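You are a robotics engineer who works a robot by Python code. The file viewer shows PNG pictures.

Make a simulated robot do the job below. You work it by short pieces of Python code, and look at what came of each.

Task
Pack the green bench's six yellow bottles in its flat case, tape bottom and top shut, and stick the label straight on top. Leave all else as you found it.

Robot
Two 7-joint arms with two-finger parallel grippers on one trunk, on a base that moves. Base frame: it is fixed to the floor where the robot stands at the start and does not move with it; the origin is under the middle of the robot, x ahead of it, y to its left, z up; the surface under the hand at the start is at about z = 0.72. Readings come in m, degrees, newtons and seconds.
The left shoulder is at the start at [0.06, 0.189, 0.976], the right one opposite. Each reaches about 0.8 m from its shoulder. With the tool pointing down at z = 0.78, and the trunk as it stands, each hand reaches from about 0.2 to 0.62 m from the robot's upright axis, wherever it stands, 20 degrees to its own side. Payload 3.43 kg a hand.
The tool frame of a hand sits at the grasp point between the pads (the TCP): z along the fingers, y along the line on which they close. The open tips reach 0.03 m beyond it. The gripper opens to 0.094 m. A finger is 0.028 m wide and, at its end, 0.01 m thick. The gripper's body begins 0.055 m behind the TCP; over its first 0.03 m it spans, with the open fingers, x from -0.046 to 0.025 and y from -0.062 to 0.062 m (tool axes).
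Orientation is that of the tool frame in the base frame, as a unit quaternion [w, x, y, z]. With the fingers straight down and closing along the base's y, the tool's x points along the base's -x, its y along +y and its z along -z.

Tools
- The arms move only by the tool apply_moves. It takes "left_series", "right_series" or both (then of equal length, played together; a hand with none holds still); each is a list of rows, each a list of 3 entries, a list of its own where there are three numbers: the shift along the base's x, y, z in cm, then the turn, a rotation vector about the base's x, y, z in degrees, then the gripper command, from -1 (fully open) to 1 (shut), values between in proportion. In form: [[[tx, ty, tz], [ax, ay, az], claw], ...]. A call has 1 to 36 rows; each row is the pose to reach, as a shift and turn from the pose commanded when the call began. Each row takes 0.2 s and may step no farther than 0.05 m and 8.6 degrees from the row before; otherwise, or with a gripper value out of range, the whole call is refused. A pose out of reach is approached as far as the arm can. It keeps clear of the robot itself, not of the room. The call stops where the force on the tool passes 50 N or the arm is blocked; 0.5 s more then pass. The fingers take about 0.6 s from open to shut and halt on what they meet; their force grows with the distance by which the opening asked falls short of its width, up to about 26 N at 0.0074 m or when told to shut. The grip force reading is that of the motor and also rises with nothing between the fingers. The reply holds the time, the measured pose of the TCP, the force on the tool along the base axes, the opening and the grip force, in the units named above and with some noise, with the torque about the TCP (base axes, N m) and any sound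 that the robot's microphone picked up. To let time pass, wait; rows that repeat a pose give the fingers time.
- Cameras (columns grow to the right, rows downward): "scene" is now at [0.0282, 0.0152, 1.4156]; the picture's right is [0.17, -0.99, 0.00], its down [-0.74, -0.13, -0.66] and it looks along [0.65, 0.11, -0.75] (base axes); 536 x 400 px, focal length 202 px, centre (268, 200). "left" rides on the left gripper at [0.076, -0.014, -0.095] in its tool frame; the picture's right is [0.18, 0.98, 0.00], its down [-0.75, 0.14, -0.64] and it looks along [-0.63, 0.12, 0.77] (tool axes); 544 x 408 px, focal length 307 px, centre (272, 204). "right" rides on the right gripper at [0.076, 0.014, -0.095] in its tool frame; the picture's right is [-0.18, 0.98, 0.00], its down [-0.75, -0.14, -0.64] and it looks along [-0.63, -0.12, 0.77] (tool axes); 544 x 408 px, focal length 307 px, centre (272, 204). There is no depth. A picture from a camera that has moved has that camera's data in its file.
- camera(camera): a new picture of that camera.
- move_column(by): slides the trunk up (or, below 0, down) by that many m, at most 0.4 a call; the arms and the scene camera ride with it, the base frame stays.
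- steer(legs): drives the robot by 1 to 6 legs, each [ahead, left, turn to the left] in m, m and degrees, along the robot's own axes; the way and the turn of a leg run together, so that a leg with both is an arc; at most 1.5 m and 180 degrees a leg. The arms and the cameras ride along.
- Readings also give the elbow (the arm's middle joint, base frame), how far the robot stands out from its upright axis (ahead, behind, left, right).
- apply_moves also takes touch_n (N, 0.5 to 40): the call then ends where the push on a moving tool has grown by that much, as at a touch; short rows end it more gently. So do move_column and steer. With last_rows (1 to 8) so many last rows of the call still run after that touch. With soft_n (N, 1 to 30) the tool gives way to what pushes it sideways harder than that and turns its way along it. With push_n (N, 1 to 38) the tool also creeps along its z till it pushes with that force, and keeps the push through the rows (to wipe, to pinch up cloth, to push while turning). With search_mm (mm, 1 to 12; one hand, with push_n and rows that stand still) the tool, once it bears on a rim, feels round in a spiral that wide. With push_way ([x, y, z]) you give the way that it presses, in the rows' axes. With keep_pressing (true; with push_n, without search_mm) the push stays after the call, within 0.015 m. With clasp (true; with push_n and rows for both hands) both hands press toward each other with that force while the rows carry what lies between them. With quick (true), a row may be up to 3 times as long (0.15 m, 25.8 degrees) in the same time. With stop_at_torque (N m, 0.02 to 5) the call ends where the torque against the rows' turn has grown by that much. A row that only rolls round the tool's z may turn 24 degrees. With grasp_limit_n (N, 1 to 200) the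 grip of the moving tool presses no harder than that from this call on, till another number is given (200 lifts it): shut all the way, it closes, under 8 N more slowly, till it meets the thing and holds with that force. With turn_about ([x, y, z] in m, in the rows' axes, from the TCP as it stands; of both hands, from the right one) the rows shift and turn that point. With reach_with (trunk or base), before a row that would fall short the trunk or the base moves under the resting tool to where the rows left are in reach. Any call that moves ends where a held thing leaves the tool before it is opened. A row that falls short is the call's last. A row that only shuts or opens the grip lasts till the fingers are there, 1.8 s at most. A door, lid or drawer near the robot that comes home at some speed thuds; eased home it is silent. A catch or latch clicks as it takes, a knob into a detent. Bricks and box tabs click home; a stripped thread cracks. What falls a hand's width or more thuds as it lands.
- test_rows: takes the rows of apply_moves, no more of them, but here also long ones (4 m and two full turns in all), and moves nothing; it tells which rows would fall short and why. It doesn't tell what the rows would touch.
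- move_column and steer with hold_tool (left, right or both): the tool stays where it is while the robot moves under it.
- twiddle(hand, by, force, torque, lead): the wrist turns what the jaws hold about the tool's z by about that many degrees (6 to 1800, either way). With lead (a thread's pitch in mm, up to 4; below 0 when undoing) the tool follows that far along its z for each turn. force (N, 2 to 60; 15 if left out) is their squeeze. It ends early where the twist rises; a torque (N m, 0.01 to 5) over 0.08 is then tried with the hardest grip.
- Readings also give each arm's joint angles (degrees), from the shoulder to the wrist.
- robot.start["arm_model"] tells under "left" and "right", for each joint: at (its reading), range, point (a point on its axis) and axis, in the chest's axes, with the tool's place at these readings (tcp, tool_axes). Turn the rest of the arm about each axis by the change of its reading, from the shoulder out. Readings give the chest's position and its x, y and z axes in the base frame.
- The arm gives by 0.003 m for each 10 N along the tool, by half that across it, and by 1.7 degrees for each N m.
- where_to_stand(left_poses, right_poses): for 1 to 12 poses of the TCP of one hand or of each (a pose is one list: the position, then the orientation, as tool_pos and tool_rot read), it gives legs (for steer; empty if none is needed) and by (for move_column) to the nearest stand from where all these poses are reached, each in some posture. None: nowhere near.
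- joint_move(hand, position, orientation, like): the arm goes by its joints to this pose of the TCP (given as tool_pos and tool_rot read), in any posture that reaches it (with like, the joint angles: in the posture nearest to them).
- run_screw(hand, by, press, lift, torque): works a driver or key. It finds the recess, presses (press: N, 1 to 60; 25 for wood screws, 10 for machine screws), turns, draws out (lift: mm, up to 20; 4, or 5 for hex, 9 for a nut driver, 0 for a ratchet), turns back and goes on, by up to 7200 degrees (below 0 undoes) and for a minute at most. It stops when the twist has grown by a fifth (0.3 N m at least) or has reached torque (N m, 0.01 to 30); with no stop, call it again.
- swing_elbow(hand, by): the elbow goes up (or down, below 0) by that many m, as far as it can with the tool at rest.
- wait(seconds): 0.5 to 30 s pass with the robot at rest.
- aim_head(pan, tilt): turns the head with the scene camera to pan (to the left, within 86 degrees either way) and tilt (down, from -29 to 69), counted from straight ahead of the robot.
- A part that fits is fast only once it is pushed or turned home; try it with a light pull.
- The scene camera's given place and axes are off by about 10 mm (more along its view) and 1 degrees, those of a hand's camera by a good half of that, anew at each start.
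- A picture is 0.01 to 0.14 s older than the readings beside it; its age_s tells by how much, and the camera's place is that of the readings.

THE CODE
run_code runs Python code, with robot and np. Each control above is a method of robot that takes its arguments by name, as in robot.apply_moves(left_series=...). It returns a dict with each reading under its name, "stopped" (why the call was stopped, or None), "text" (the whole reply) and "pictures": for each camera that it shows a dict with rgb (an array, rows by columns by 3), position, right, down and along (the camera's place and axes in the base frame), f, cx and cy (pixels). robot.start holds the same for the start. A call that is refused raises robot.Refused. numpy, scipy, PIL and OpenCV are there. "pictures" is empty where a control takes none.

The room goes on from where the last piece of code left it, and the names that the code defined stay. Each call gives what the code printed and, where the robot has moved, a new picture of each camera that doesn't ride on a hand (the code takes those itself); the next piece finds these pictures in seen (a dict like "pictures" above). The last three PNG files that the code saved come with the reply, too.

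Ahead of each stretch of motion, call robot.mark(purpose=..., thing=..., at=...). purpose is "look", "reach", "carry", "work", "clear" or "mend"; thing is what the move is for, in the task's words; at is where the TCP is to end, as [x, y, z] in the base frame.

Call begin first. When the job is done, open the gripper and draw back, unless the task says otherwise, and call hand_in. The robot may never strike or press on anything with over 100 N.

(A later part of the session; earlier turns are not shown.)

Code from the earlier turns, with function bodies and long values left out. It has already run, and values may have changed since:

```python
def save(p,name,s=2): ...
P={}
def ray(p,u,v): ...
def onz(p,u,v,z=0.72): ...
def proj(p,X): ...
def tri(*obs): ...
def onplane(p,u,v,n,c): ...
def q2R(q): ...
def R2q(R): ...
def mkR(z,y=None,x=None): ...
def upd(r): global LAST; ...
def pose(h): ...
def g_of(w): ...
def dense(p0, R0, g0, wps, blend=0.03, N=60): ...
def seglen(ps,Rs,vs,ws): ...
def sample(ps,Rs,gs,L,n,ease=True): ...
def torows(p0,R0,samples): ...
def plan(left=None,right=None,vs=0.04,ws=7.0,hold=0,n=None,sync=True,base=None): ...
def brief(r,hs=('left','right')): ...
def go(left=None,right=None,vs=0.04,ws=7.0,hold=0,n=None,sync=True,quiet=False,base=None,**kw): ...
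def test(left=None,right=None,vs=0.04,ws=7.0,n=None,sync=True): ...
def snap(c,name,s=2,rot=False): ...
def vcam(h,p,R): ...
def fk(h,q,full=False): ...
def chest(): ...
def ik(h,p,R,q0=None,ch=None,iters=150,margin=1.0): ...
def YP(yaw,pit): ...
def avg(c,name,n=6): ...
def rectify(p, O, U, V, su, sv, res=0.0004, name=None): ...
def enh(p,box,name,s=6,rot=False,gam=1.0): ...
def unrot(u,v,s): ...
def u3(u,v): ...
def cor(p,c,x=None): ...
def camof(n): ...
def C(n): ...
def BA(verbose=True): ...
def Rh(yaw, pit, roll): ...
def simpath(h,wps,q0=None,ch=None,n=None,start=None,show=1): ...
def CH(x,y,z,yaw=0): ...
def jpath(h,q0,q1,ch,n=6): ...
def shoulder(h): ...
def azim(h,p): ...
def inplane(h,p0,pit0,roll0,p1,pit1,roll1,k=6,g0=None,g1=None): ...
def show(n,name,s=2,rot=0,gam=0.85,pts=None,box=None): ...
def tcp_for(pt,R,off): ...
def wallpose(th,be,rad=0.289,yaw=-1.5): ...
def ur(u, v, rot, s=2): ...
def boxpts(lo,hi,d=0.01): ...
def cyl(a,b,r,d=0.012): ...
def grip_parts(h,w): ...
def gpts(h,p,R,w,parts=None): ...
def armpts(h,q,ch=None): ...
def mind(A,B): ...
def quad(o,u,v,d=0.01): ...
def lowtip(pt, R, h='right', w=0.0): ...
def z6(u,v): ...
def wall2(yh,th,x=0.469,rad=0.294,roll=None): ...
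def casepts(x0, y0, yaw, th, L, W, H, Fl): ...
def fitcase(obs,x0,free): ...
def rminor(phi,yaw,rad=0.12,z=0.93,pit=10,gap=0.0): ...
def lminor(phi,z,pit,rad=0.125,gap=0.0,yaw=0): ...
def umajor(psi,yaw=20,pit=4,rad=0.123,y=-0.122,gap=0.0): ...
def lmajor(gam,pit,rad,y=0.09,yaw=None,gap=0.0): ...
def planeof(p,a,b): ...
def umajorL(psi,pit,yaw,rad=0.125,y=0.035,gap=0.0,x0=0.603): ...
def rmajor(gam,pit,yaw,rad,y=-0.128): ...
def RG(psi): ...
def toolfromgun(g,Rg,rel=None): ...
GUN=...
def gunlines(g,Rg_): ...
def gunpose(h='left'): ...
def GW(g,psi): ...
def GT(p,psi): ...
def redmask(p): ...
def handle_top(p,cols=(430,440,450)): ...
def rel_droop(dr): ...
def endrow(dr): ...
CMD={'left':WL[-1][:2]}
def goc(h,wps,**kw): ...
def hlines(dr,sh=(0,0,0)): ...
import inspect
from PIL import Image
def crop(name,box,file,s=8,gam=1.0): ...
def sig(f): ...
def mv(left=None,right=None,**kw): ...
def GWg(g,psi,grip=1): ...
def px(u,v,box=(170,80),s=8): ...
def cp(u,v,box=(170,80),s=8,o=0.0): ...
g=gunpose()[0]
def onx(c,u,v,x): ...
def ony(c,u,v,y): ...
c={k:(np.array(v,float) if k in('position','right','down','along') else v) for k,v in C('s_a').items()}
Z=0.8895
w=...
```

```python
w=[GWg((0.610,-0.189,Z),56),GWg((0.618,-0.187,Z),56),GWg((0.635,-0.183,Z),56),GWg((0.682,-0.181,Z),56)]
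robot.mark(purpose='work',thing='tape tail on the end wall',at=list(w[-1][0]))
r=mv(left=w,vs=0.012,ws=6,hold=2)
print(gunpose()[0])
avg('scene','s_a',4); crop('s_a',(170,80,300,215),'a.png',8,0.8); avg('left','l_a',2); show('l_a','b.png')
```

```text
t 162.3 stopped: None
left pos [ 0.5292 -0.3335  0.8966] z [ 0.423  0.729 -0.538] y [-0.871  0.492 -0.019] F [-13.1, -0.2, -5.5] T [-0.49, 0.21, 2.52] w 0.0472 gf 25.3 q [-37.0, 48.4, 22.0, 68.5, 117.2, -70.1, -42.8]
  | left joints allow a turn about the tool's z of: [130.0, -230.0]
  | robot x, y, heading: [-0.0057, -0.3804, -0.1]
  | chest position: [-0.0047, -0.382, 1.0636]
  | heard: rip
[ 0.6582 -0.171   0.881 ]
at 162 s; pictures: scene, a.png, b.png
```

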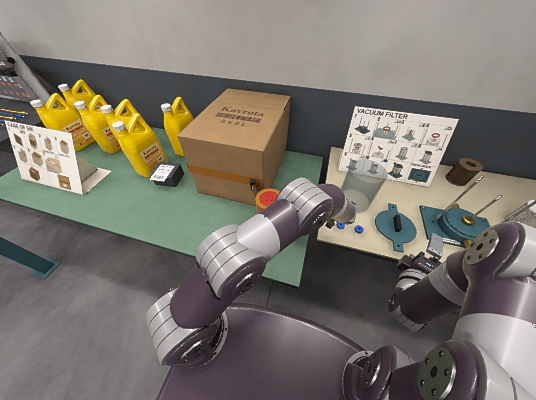

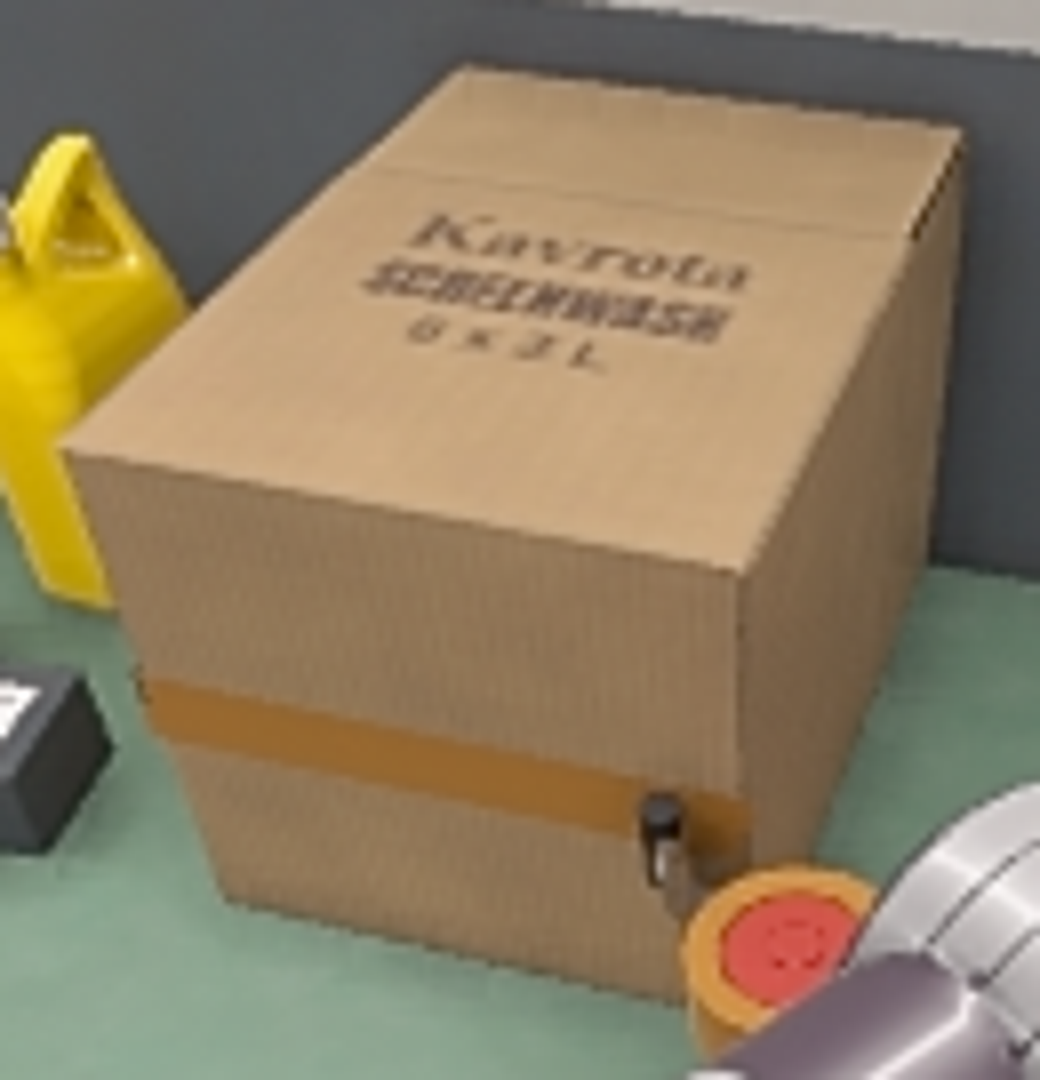

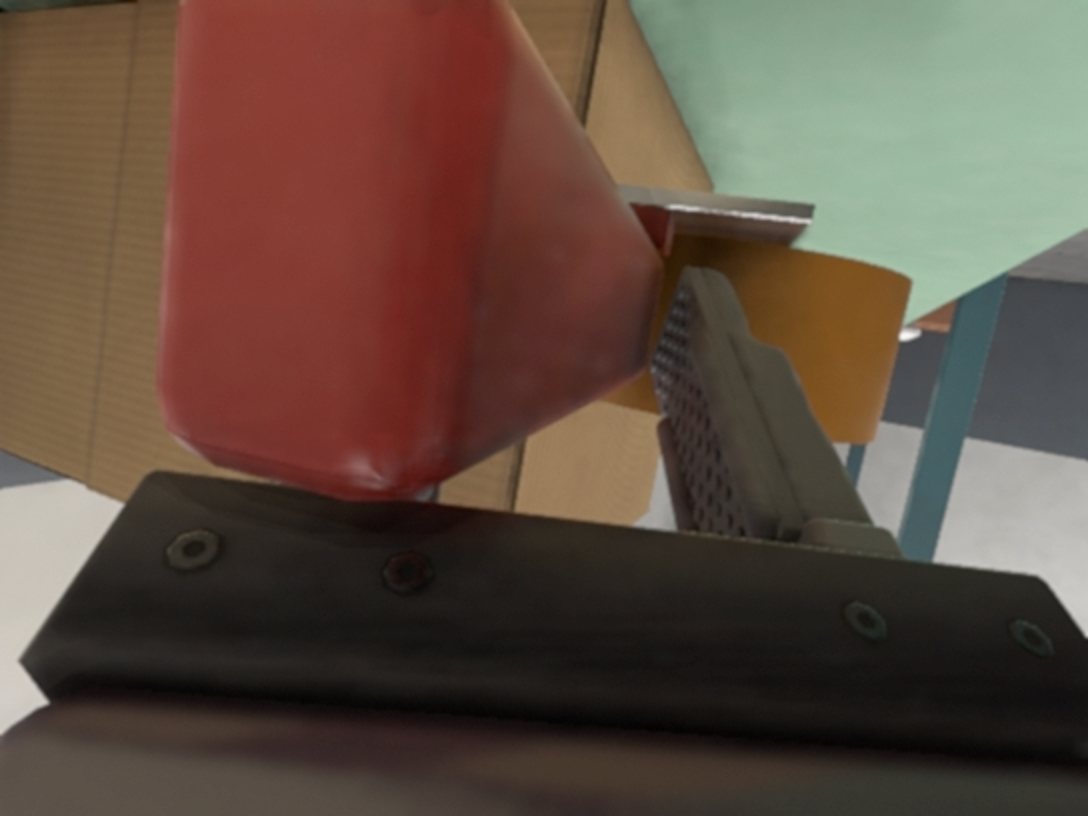

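```python
w=[GWg((0.635,-0.184,Z),56),GWg((0.604,-0.187,Z),56)]
robot.mark(purpose='mend',thing='tape gun',at=list(w[-1][0]))
r=mv(left=w,vs=0.012,ws=6,hold=2)
print(gunpose()[0])
avg('scene','s_a',4); crop('s_a',(220,150,300,215),'a.png',13,0.8); avg('left','l_a',2); show('l_a','b.png')
```

```text
t 164.2 stopped: stopped in row 8 (left hand): the held thing left the tool; the commanded pose is now the measured one
left pos [ 0.4707 -0.3387  0.8995] z [ 0.484  0.7   -0.526] y [-0.829  0.558 -0.02 ] F [0.0, 1.1, 0.3] T [-0.05, 0.0, 0.02] w 0.0 gf 18.8 q [-42.8, 37.4, 29.1, 81.9, 113.9, -67.3, -32.7]
  | left joints allow a turn about the tool's z of: [140.0, -220.0]
  | robot x, y, heading: [-0.0056, -0.3804, -0.1]
  | chest position: [-0.0023, -0.3826, 1.0633]
  | heard: rip, snap
  | stopped in row 8 (left hand): the held thing left the tool; the commanded pose is now the measured one
[ 0.6121 -0.1866  0.8869]
at 164 s; pictures: scene, a.png, b.png
```

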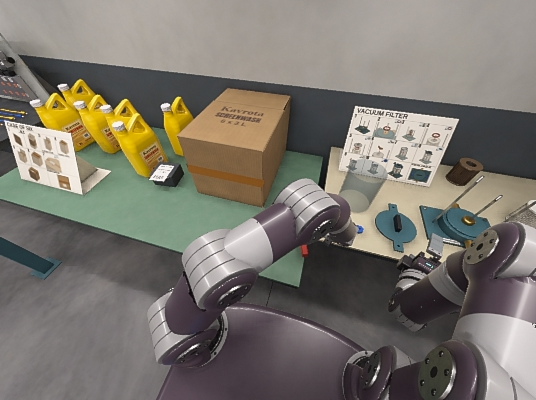

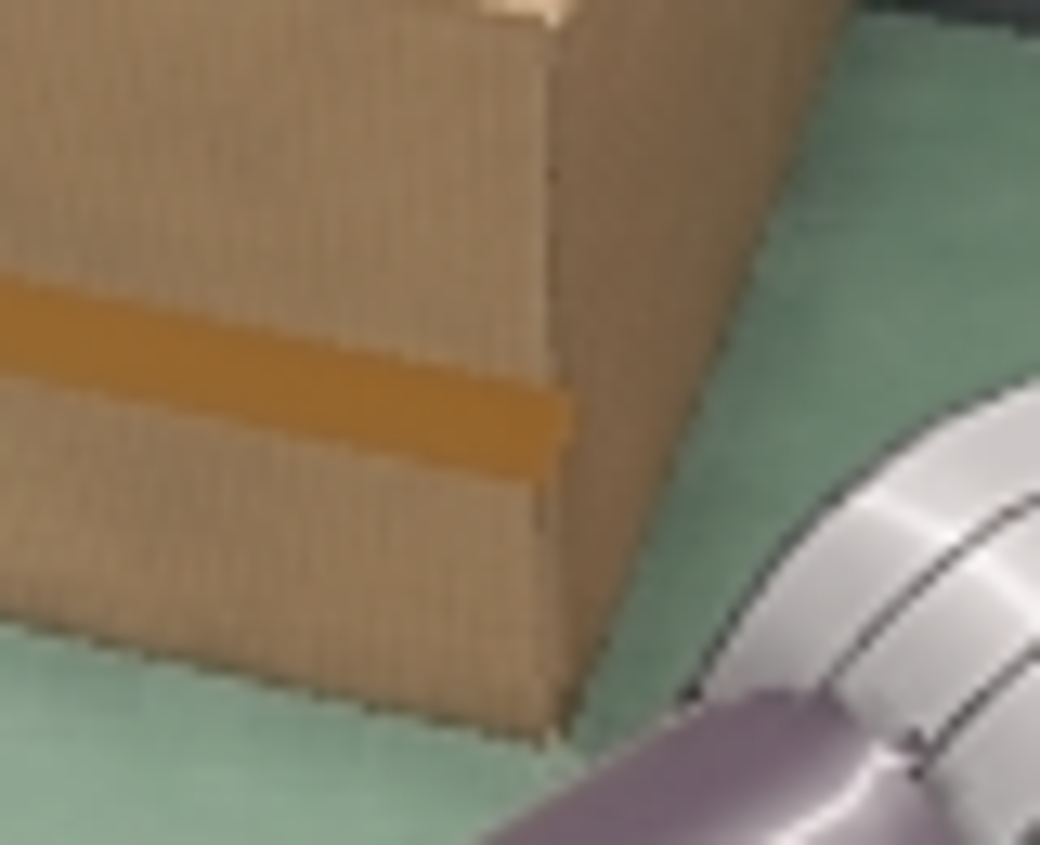

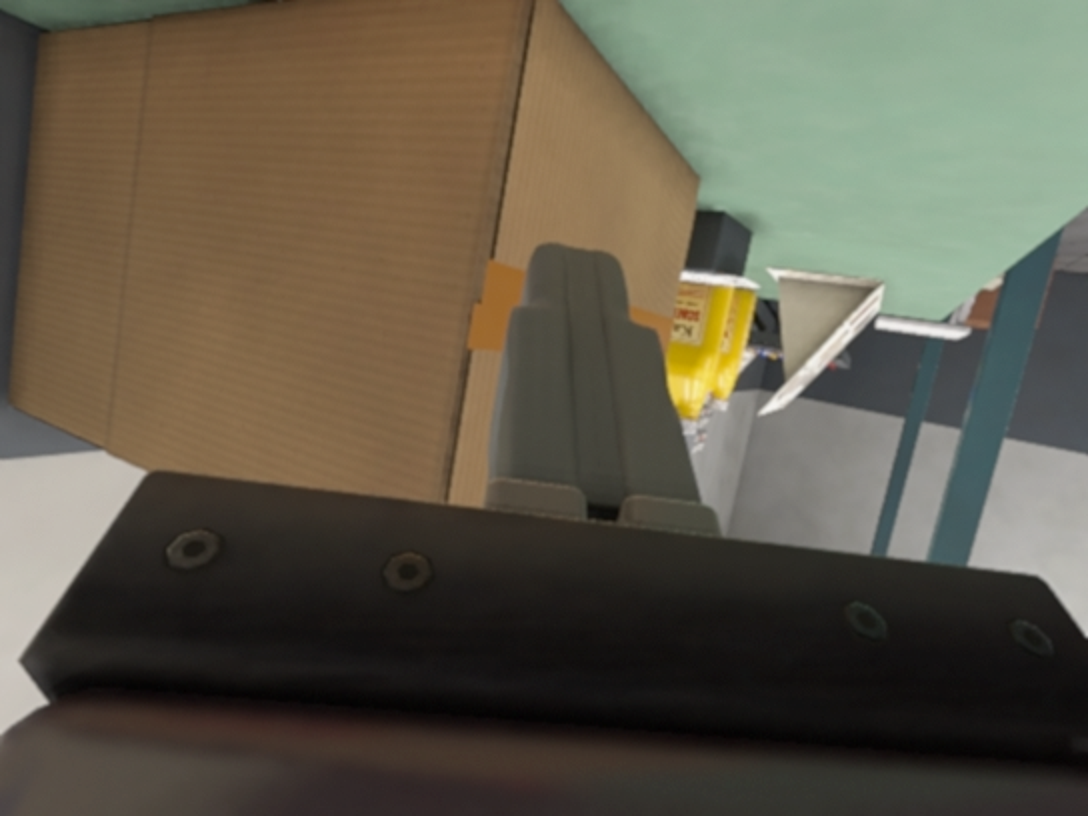

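```python
avg('scene','s_a',6); crop('s_a',(220,160,360,290),'a.png',8,0.8); avg('left','l_a',2); show('l_a','b.png',rot=180); avg('right','r_a',2); show('r_a','c.png')
c={k:(np.array(v,float) if k in('position','right','down','along') else v) for k,v in C('s_a').items()}
print(onz(c,305,253,0.75))
```

```text
[ 0.4107 -0.4037  0.75  ]
at 164 s; pictures: a.png, b.png, c.png
```

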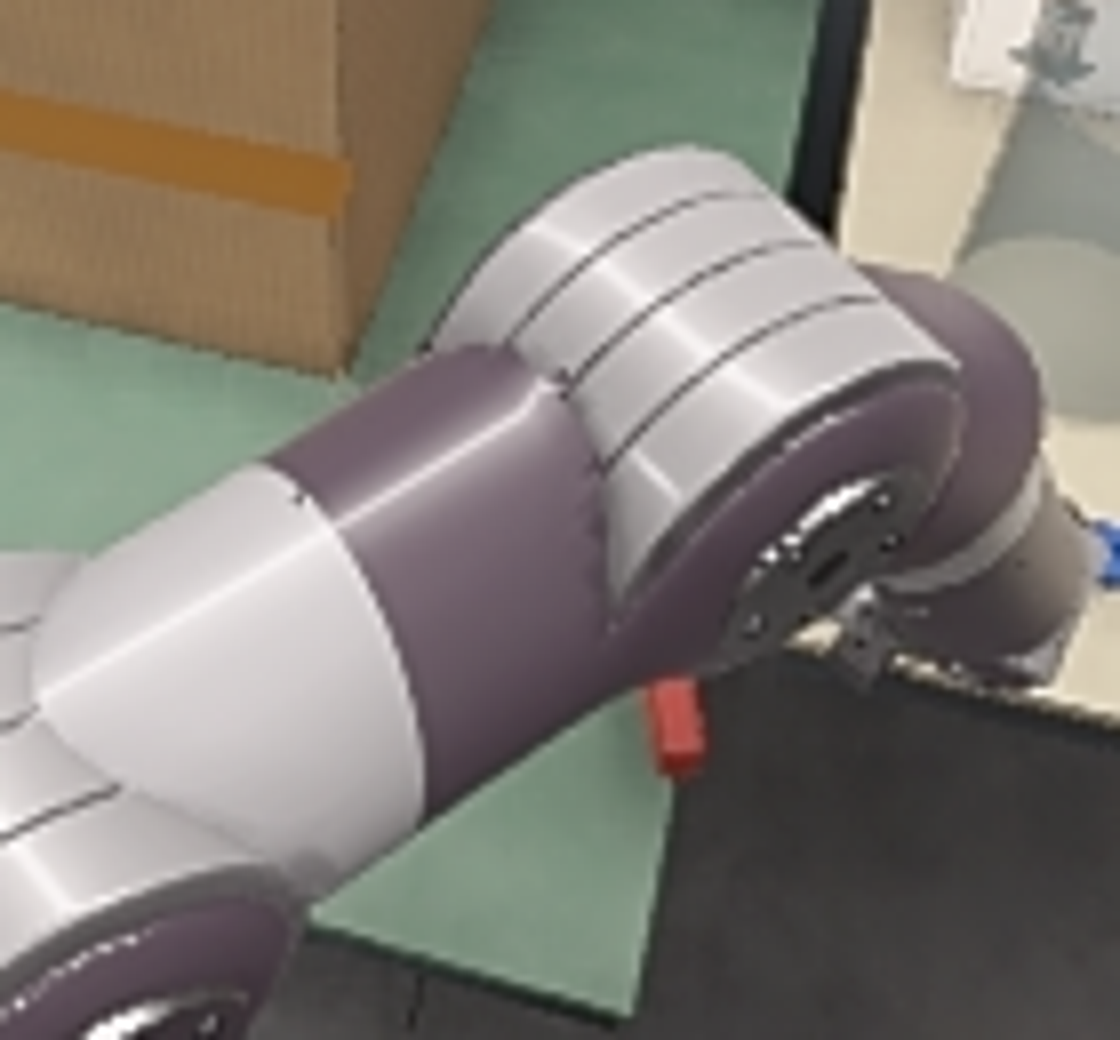

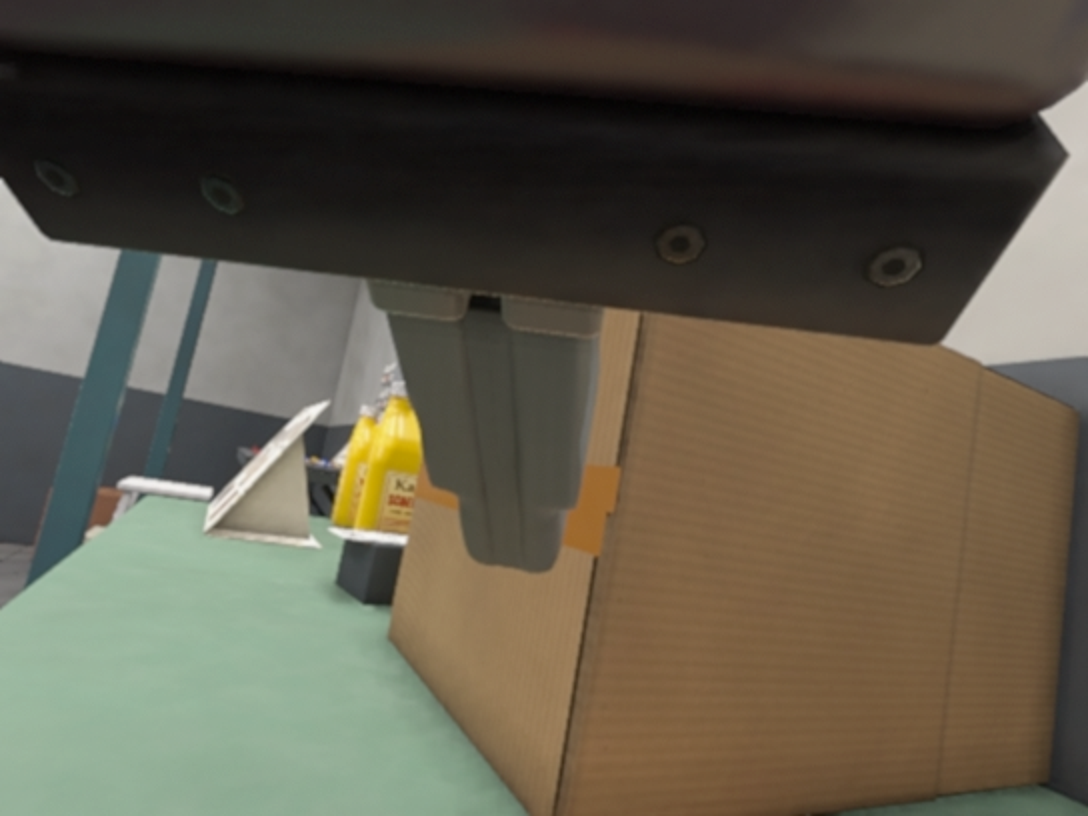

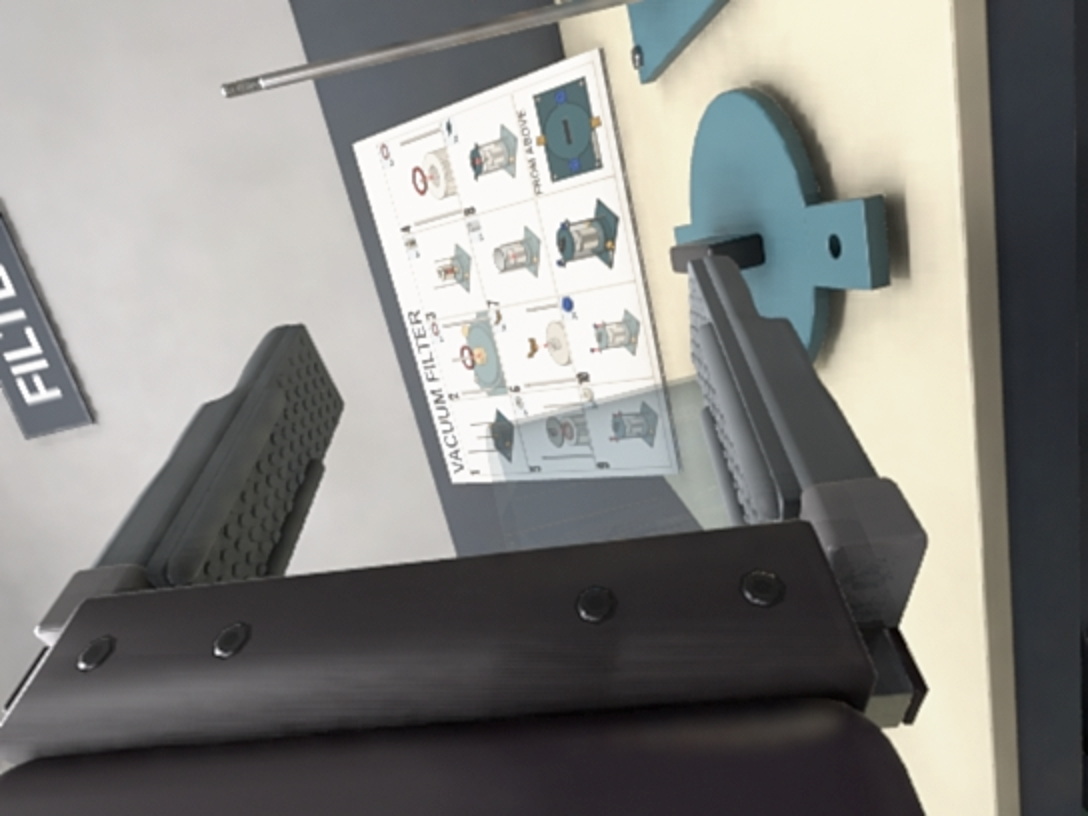

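```python
avg('scene','s_a',16); crop('s_a',(290,235,320,265),'a.png',32,0.9)
c={k:(np.array(v,float) if k in('position','right','down','along') else v) for k,v in C('s_a').items()}
for nm in ['GUN','GRel','GRel_pick','PIV','grip_parts']:
    v=globals()[nm]; print(nm, type(v), v if not hasattr(v,'shape') else v.shape)
if isinstance(GUN,dict):
    for k in GUN: print(k,np.min(GUN[k],0),np.max(GUN[k],0))
else: print(GUN.min(0),GUN.max(0))
```

```text
GUN <class 'numpy.ndarray'> (670, 3)
GRel <class 'tuple'> (array([-0.205 ,  0.0341,  0.0098]), Rotation.from_matrix(array([[-0.5115,  0.0095,  0.8592],
                            [ 0.0072,  1.    , -0.0067],
                            [-0.8593,  0.0027, -0.5115]])))
GRel_pick <class 'tuple'> (array([-0.2048,  0.0341,  0.0079]), Rotation.from_matrix(array([[-0.7042,  0.0098,  0.71  ],
                            [ 0.0072,  1.    , -0.0067],
                            [-0.71  ,  0.0003, -0.7042]])))
PIV <class 'numpy.ndarray'> (3,)
grip_parts <class 'function'> <function grip_parts at 0x7f73a3157920>
[-0.295 -0.012 -0.026] [0.012 0.114 0.026]
at 164 s; pictures: a.png
```

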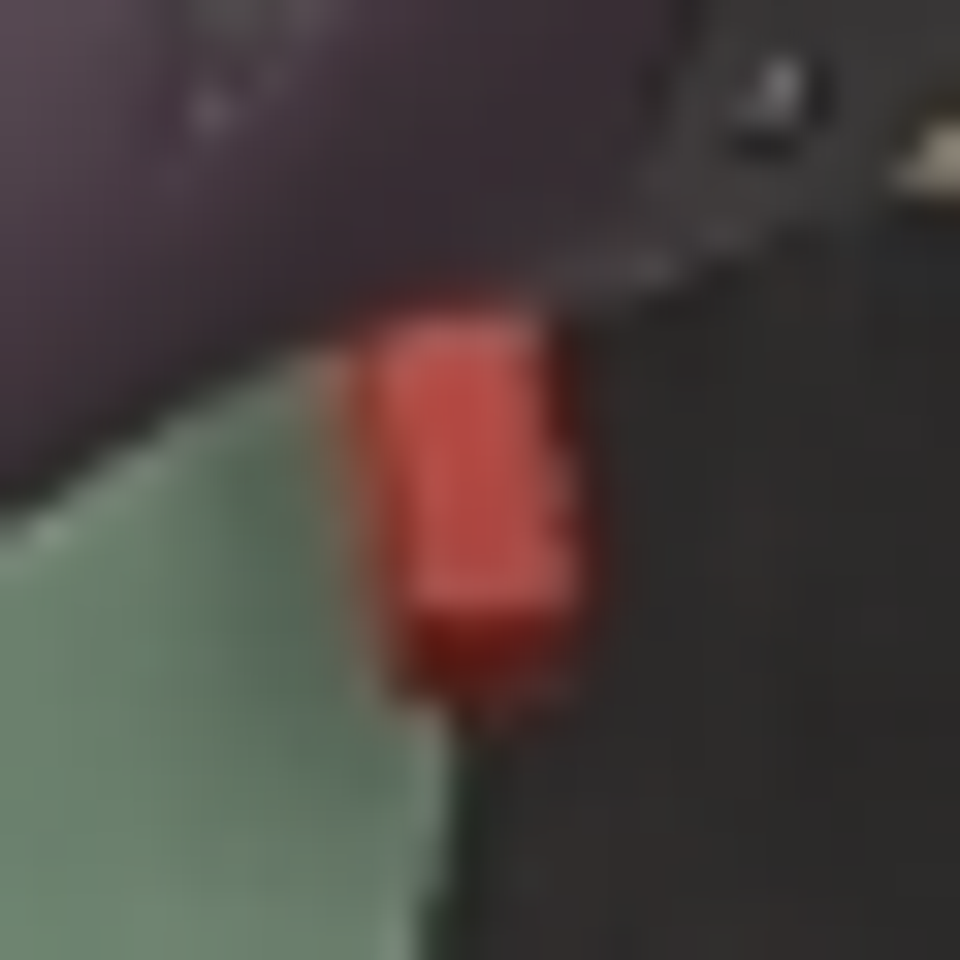

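```python
f=lambda u,v:(290+u/32,235+v/32)
for z in (0.75,0.765):
    a=onz(c,*f(495,605),z); b=onz(c,*f(455,330),z)
    print(z,a,b,np.degrees(np.arctan2(b[1]-a[1],b[0]-a[0])), onz(c,*f(400,605),z),onz(c,*f(590,605),z))
print(onz(c,*f(455,760),0.7203),onz(c,*f(420,950),0.7203))
```

```text
0.75 [ 0.4074 -0.406   0.75  ] [ 0.4431 -0.3953  0.75  ] 16.68867807863769 [ 0.4042 -0.3948  0.75  ] [ 0.4106 -0.4173  0.75  ]
0.765 [ 0.3997 -0.4051  0.765 ] [ 0.4347 -0.3946  0.765 ] 16.688678078637654 [ 0.3966 -0.3941  0.765 ] [ 0.4028 -0.4161  0.765 ]
[ 0.4005 -0.4063  0.7203] [ 0.3748 -0.4061  0.7203]
at 164 s; pictures: none, as the robot has not moved
```

```python
CMD.pop('left',None)
w=[(np.array([0.445,-0.39,0.85]),Rh(17,36,0),-1)]
test(left=w)
robot.mark(purpose='mend',thing='tape gun',at=list(w[-1][0]))
r=mv(left=w,ws=7.5)
avg('scene','s_a',6); crop('s_a',(220,160,360,290),'a.png',8,0.8); avg('left','l_g1',4); show('l_g1','b.png',rot=180)
```

```text
6 rows: every row is in reach
t 166.5 stopped: None
left pos [ 0.4448 -0.3878  0.8506] z [ 0.774  0.235 -0.588] y [-0.292  0.956 -0.002] F [-1.1, 1.2, 0.0] T [0.0, -0.01, 0.02] w 0.0942 gf 0.0 q [-46.7, 26.8, 43.9, 94.6, 74.6, -48.7, -17.4]
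  | left joints allow a turn about the tool's z of: [160.0, -210.0]
  | robot x, y, heading: [-0.0057, -0.3804, -0.1]
  | chest position: [-0.0038, -0.3811, 1.0635]
at 167 s; pictures: scene, a.png, b.png
```

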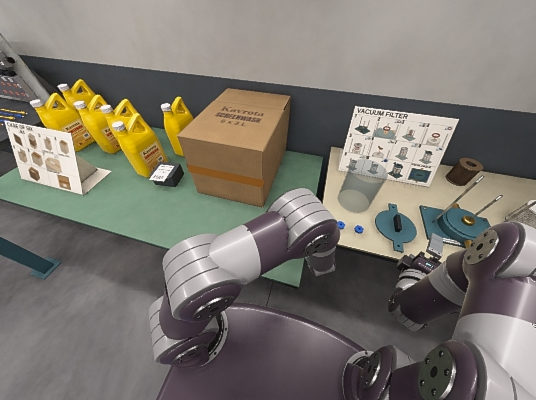

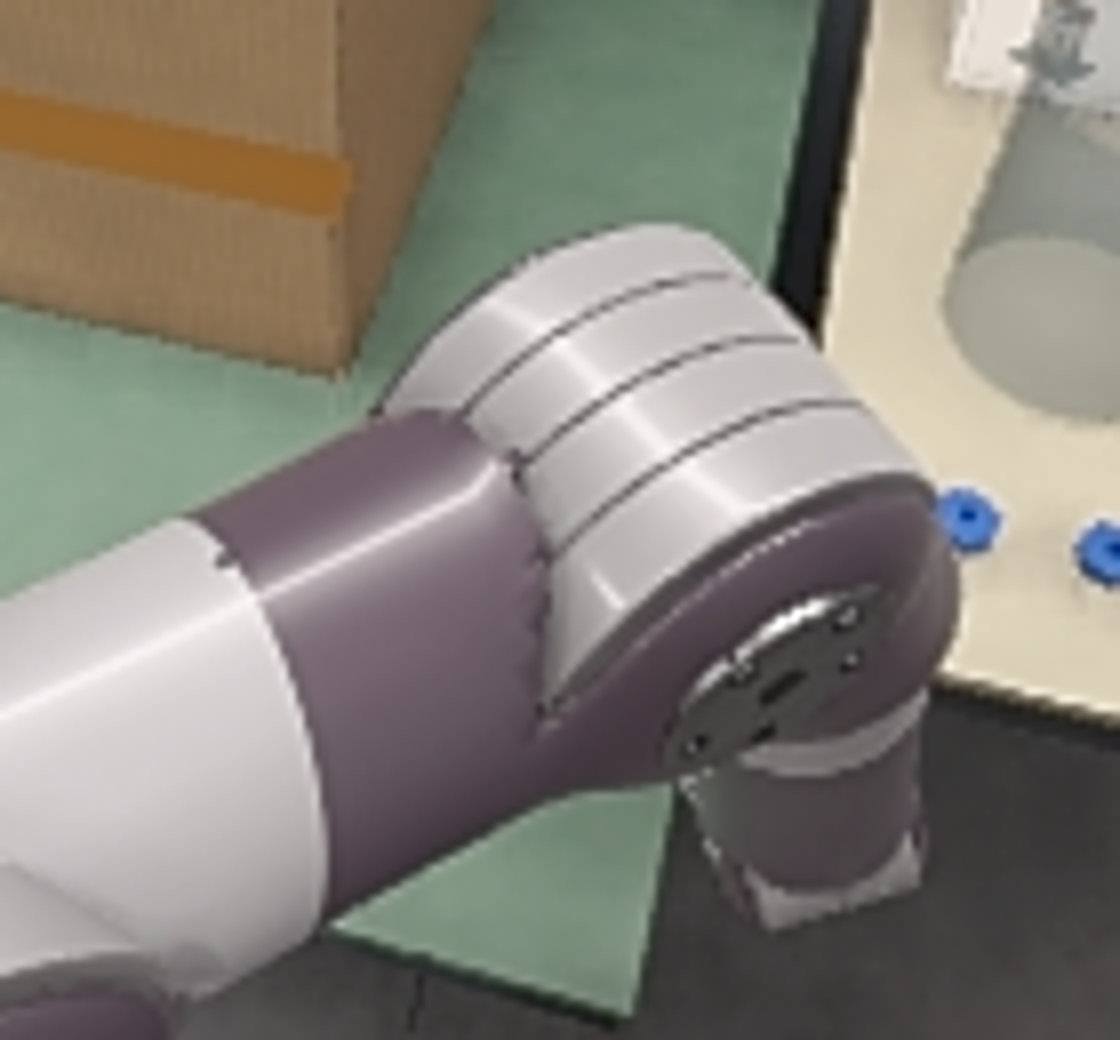

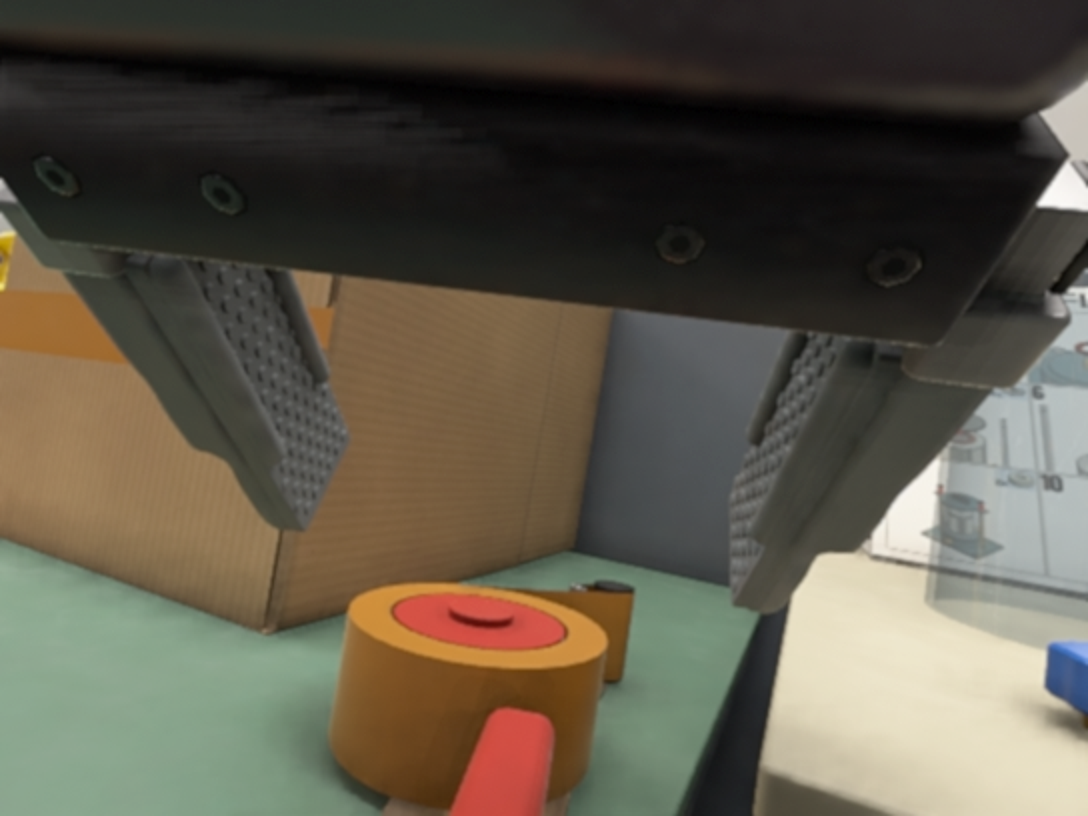

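```python
cl=C('l_g1')
crop_=Image.fromarray(np.clip(P['l_g1']['rgb'],0,255).astype(np.uint8)).rotate(180).crop((150,270,350,408)).resize((1200,828),Image.BICUBIC); crop_.save('a.png')
for nm,(u,v),z in (('roll',(478,621),0.773),('roller',(613,586),0.775),('hfront',(521,712),0.766),('hnear',(498,814),0.766)):
    print(nm,onz(cl,*ur(u,v,180),z))
print(gunlines(np.array([0,0,0.]),RG(0)) [0] if False else '')
print(GUN[GUN[:,0]<-0.2].min(0),GUN[GUN[:,0]<-0.2].max(0))
```

```text
roll [ 0.5713 -0.322   0.773 ]
roller [ 0.6892 -0.3454  0.775 ]
hfront [ 0.5215 -0.3671  0.766 ]
hnear [ 0.4705 -0.3856  0.766 ]

[-0.295  0.024 -0.015] [-0.205  0.046  0.015]
at 167 s; pictures: a.png
```

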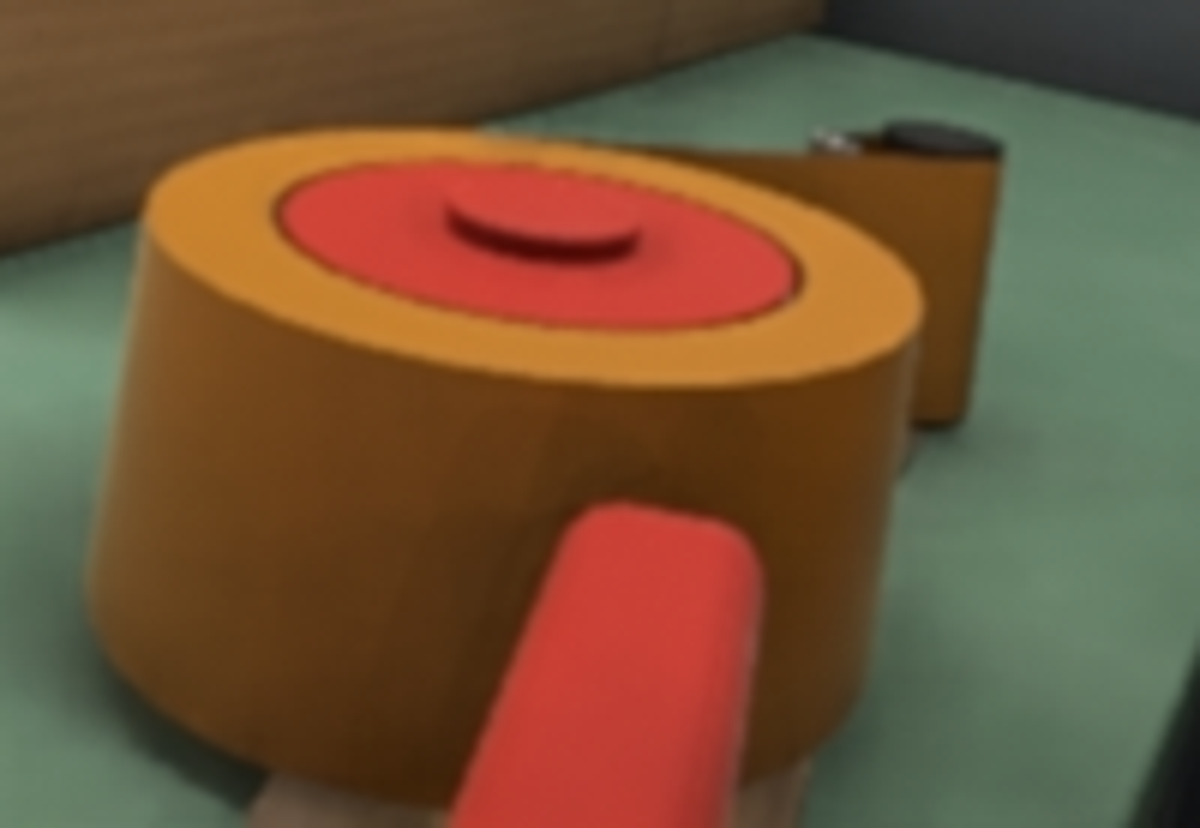

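```python
gg=np.array([0.689,-0.3455,0.749]); ps=18.5
pG,RGr=GW(gg,ps); print(pG)
A=gpts('left',pG,RGr,0.06)
A=A if not isinstance(A,dict) else np.vstack(list(A.values()))
on=A[(A[:,1]>-0.406)]
print('min z over bench',on[on[:,2].argmin()], 'min z all',A[A[:,2].argmin()])
gp=grip_parts('left',0.06) if len(inspect.signature(grip_parts).parameters)>1 else grip_parts(0.06)
for k,v in gp.items(): print(k,v.min(0),v.max(0))
```

```text
[ 0.4838 -0.3783  0.7588]
min z over bench [ 0.5107 -0.401   0.7314] min z all [ 0.3714 -0.4482  0.713 ]
fin [-0.014 -0.048 -0.055] [0.014 0.048 0.03 ]
body [-0.046 -0.056 -0.115] [ 0.028  0.056 -0.055]
wrist [-0.0419 -0.042  -0.245 ] [ 0.0418  0.0416 -0.115 ]
cam [ 0.0304 -0.032  -0.1546] [ 0.105  0.004 -0.087]
at 167 s; pictures: none, as the robot has not moved
```

```python
g6=g_of(0.055)
w=[(pG+np.array([-0.018,-0.006,0.03]),RGr,g6)]
robot.mark(purpose='mend',thing='tape gun',at=list(pG))
r=mv(left=w,quiet=True)
r=mv(left=[(pG+np.array([0,0,0.001]),RGr,g6)],vs=0.012,touch_n=4)
avg('left','l_g2',2); show('l_g2','b.png',rot=0)
```

```text
t 170.1 stopped: None
left pos [ 0.4821 -0.3765  0.7597] z [ 0.815  0.264 -0.516] y [-0.309  0.951 -0.002] F [-0.4, -0.1, -0.3] T [0.01, -0.04, 0.01] w 0.0549 gf 0.0 q [-42.6, 47.2, 46.1, 77.0, 66.1, -54.7, -10.1]
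  | left joints allow a turn about the tool's z of: [170.0, -200.0]
  | robot x, y, heading: [-0.0057, -0.3804, -0.1]
  | chest position: [-0.0037, -0.3811, 1.0635]
at 170 s; pictures: scene, b.png
```

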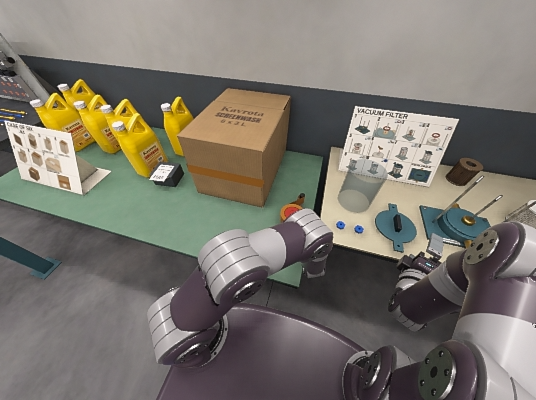

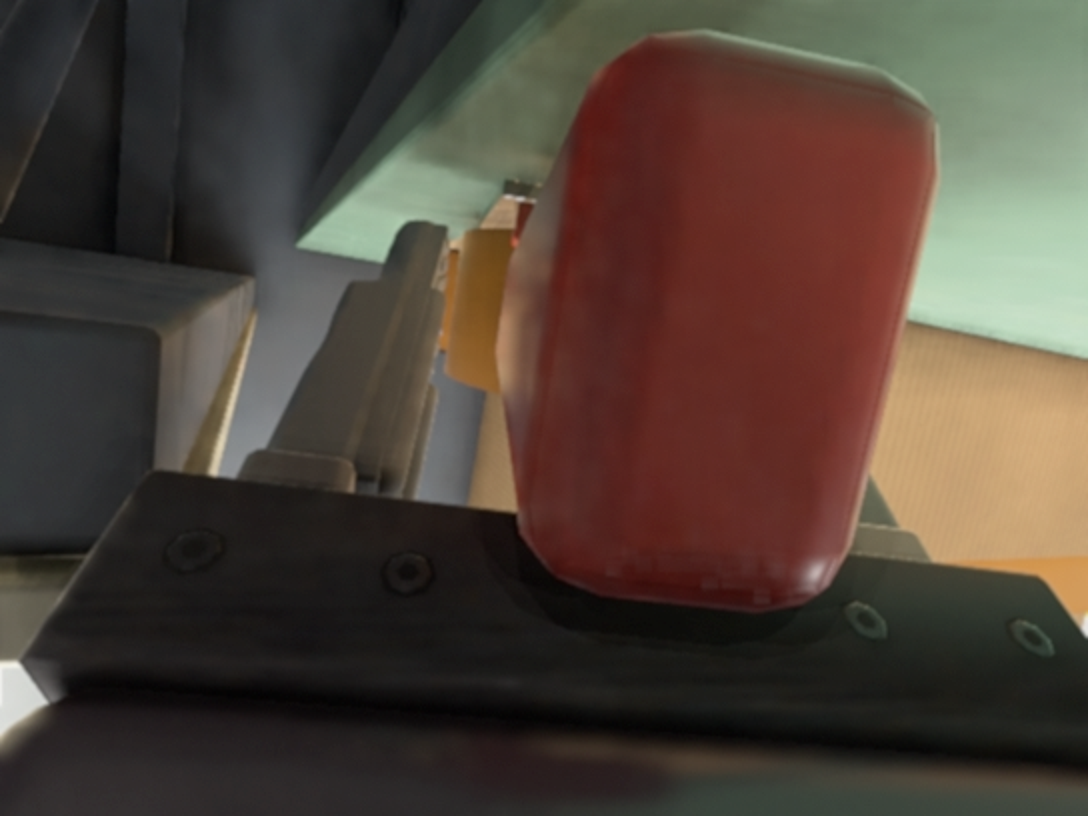

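```python
p1=pG+np.array([0.001,0,-0.0005])
r=mv(left=[(p1,RGr,1)],n=1,hold=3)
robot.mark(purpose='carry',thing='tape gun',at=list(p1+[-0.05,0.05,0.13]))
r=mv(left=[(p1+[0,0.003,0.03],RGr,1),(GW((0.62,-0.28,0.8895),15)[0],GW((0.62,-0.28,0.8895),15)[1],1)],vs=0.035)
avg('left','l_g3',2); show('l_g3','b.png',rot=0)
avg('scene','s_g3',8); crop('s_g3',(220,150,340,250),'a.png',9,0.8)
print(gunpose())
```

```text
t 171.0 stopped: None
left pos [ 0.483  -0.3766  0.7602] z [ 0.822  0.261 -0.506] y [-0.305  0.952 -0.004] F [-0.1, -1.2, 2.4] T [-0.07, 0.19, 0.0] w 0.0263 gf 25.5 q [-42.7, 47.5, 46.2, 76.7, 65.8, -55.1, -9.9]
  | left joints allow a turn about the tool's z of: [170.0, -200.0]
  | robot x, y, heading: [-0.0057, -0.3804, -0.1]
  | chest position: [-0.0039, -0.3814, 1.0636]
t 172.7 stopped: None
left pos [ 0.4114 -0.2973  0.898 ] z [ 0.824  0.215 -0.524] y [-0.252  0.968 -0.   ] F [-0.1, 0.4, -4.5] T [-0.17, 0.33, -0.03] w 0.0263 gf 25.4 q [-38.9, 7.3, 52.0, 114.3, 56.7, -54.7, -6.2]
  | left joints allow a turn about the tool's z of: [170.0, -190.0]
  | robot x, y, heading: [-0.0057, -0.3804, -0.1]
  | chest position: [-0.0038, -0.3806, 1.0635]
(array([ 0.6181, -0.2767,  0.8853]), Rotation.from_matrix(array([[ 0.9651, -0.2614,  0.0134],
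                            [ 0.2613,  0.9652,  0.0063],
                            [-0.0146, -0.0026,  0.9999]])))
at 173 s; pictures: scene, b.png, a.png
```

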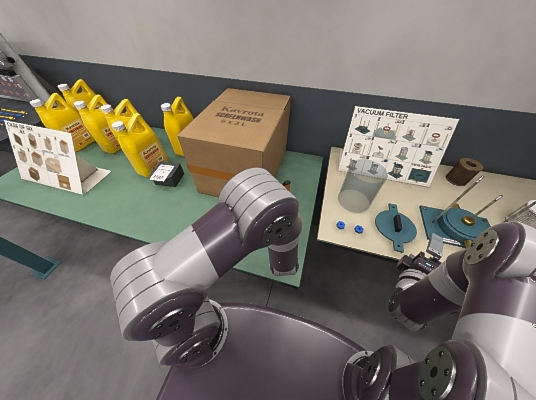

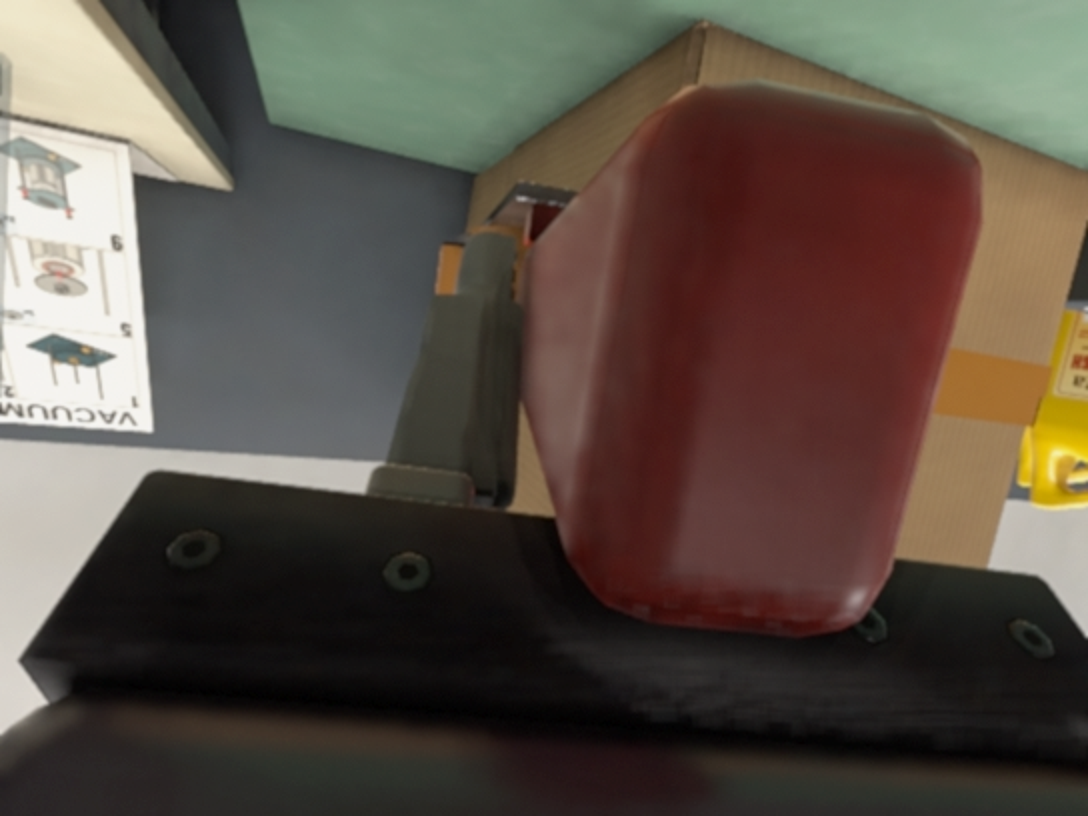

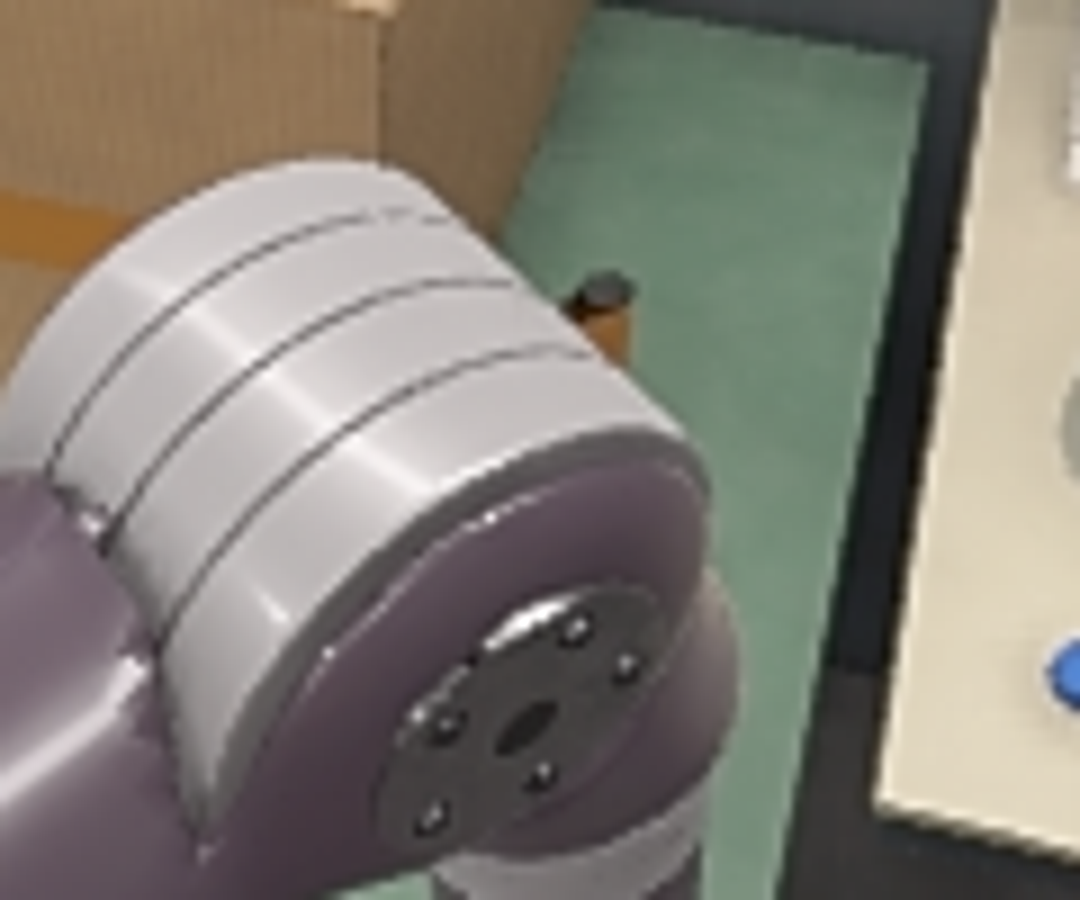

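```python
def cam(n): return {k:(np.array(v,float) if k in('position','right','down','along') else v) for k,v in C(n).items()}
c=cam('s_g3'); cl=cam('l_g3')
g,Rg_=gunpose()
print('model top px',proj(c,g+Rg_.apply([0,0,0.026])), 'seen',(220+605/9,150+290/9))
print(onz(c,220+605/9,150+290/9,0.911), g)
for d in ([0,-0.012,-0.024],[0,-0.012,0.0],[0,-0.012,0.024],[0,0,-0.026]):
    print(d,2*proj(cl,g+Rg_.apply(d)))
# case corner in left picture
print(onz(cl,703/2,22/2,0.7203), onz(cl,474/2,174/2,0.7203))
cl1=cam('l_g1'); print(onz(cl1,*ur(268,633,180),0.7203), onz(cl1,*ur(575,550,180),0.7203), onx(cl1,*ur(333,308,180),0.609),onx(cl1,*ur(328,345,180),0.609))
crop('l_g3',(200,80,300,170),'a.png',10,0.8)
```

```text
model top px [287.7445 181.8756] seen (287.22222222222223, 182.22222222222223)
[ 0.6161 -0.2748  0.911 ] [ 0.6181 -0.2767  0.8853]
[0, -0.012, -0.024] [441.4313 253.9358]
[0, -0.012, 0.0] [435.4826 301.2518]
[0, -0.012, 0.024] [429.6681 347.5009]
[0, 0, -0.026] [465.5077 253.8233]
[ 0.6062 -0.1711  0.7203] [ 1.0839 -0.1794  0.7203]
[ 0.6102 -0.1705  0.7203] [ 1.1007 -0.1773  0.7203] [ 0.609  -0.1785  0.9105] [ 0.609  -0.1795  0.8886]
at 173 s; pictures: a.png
```

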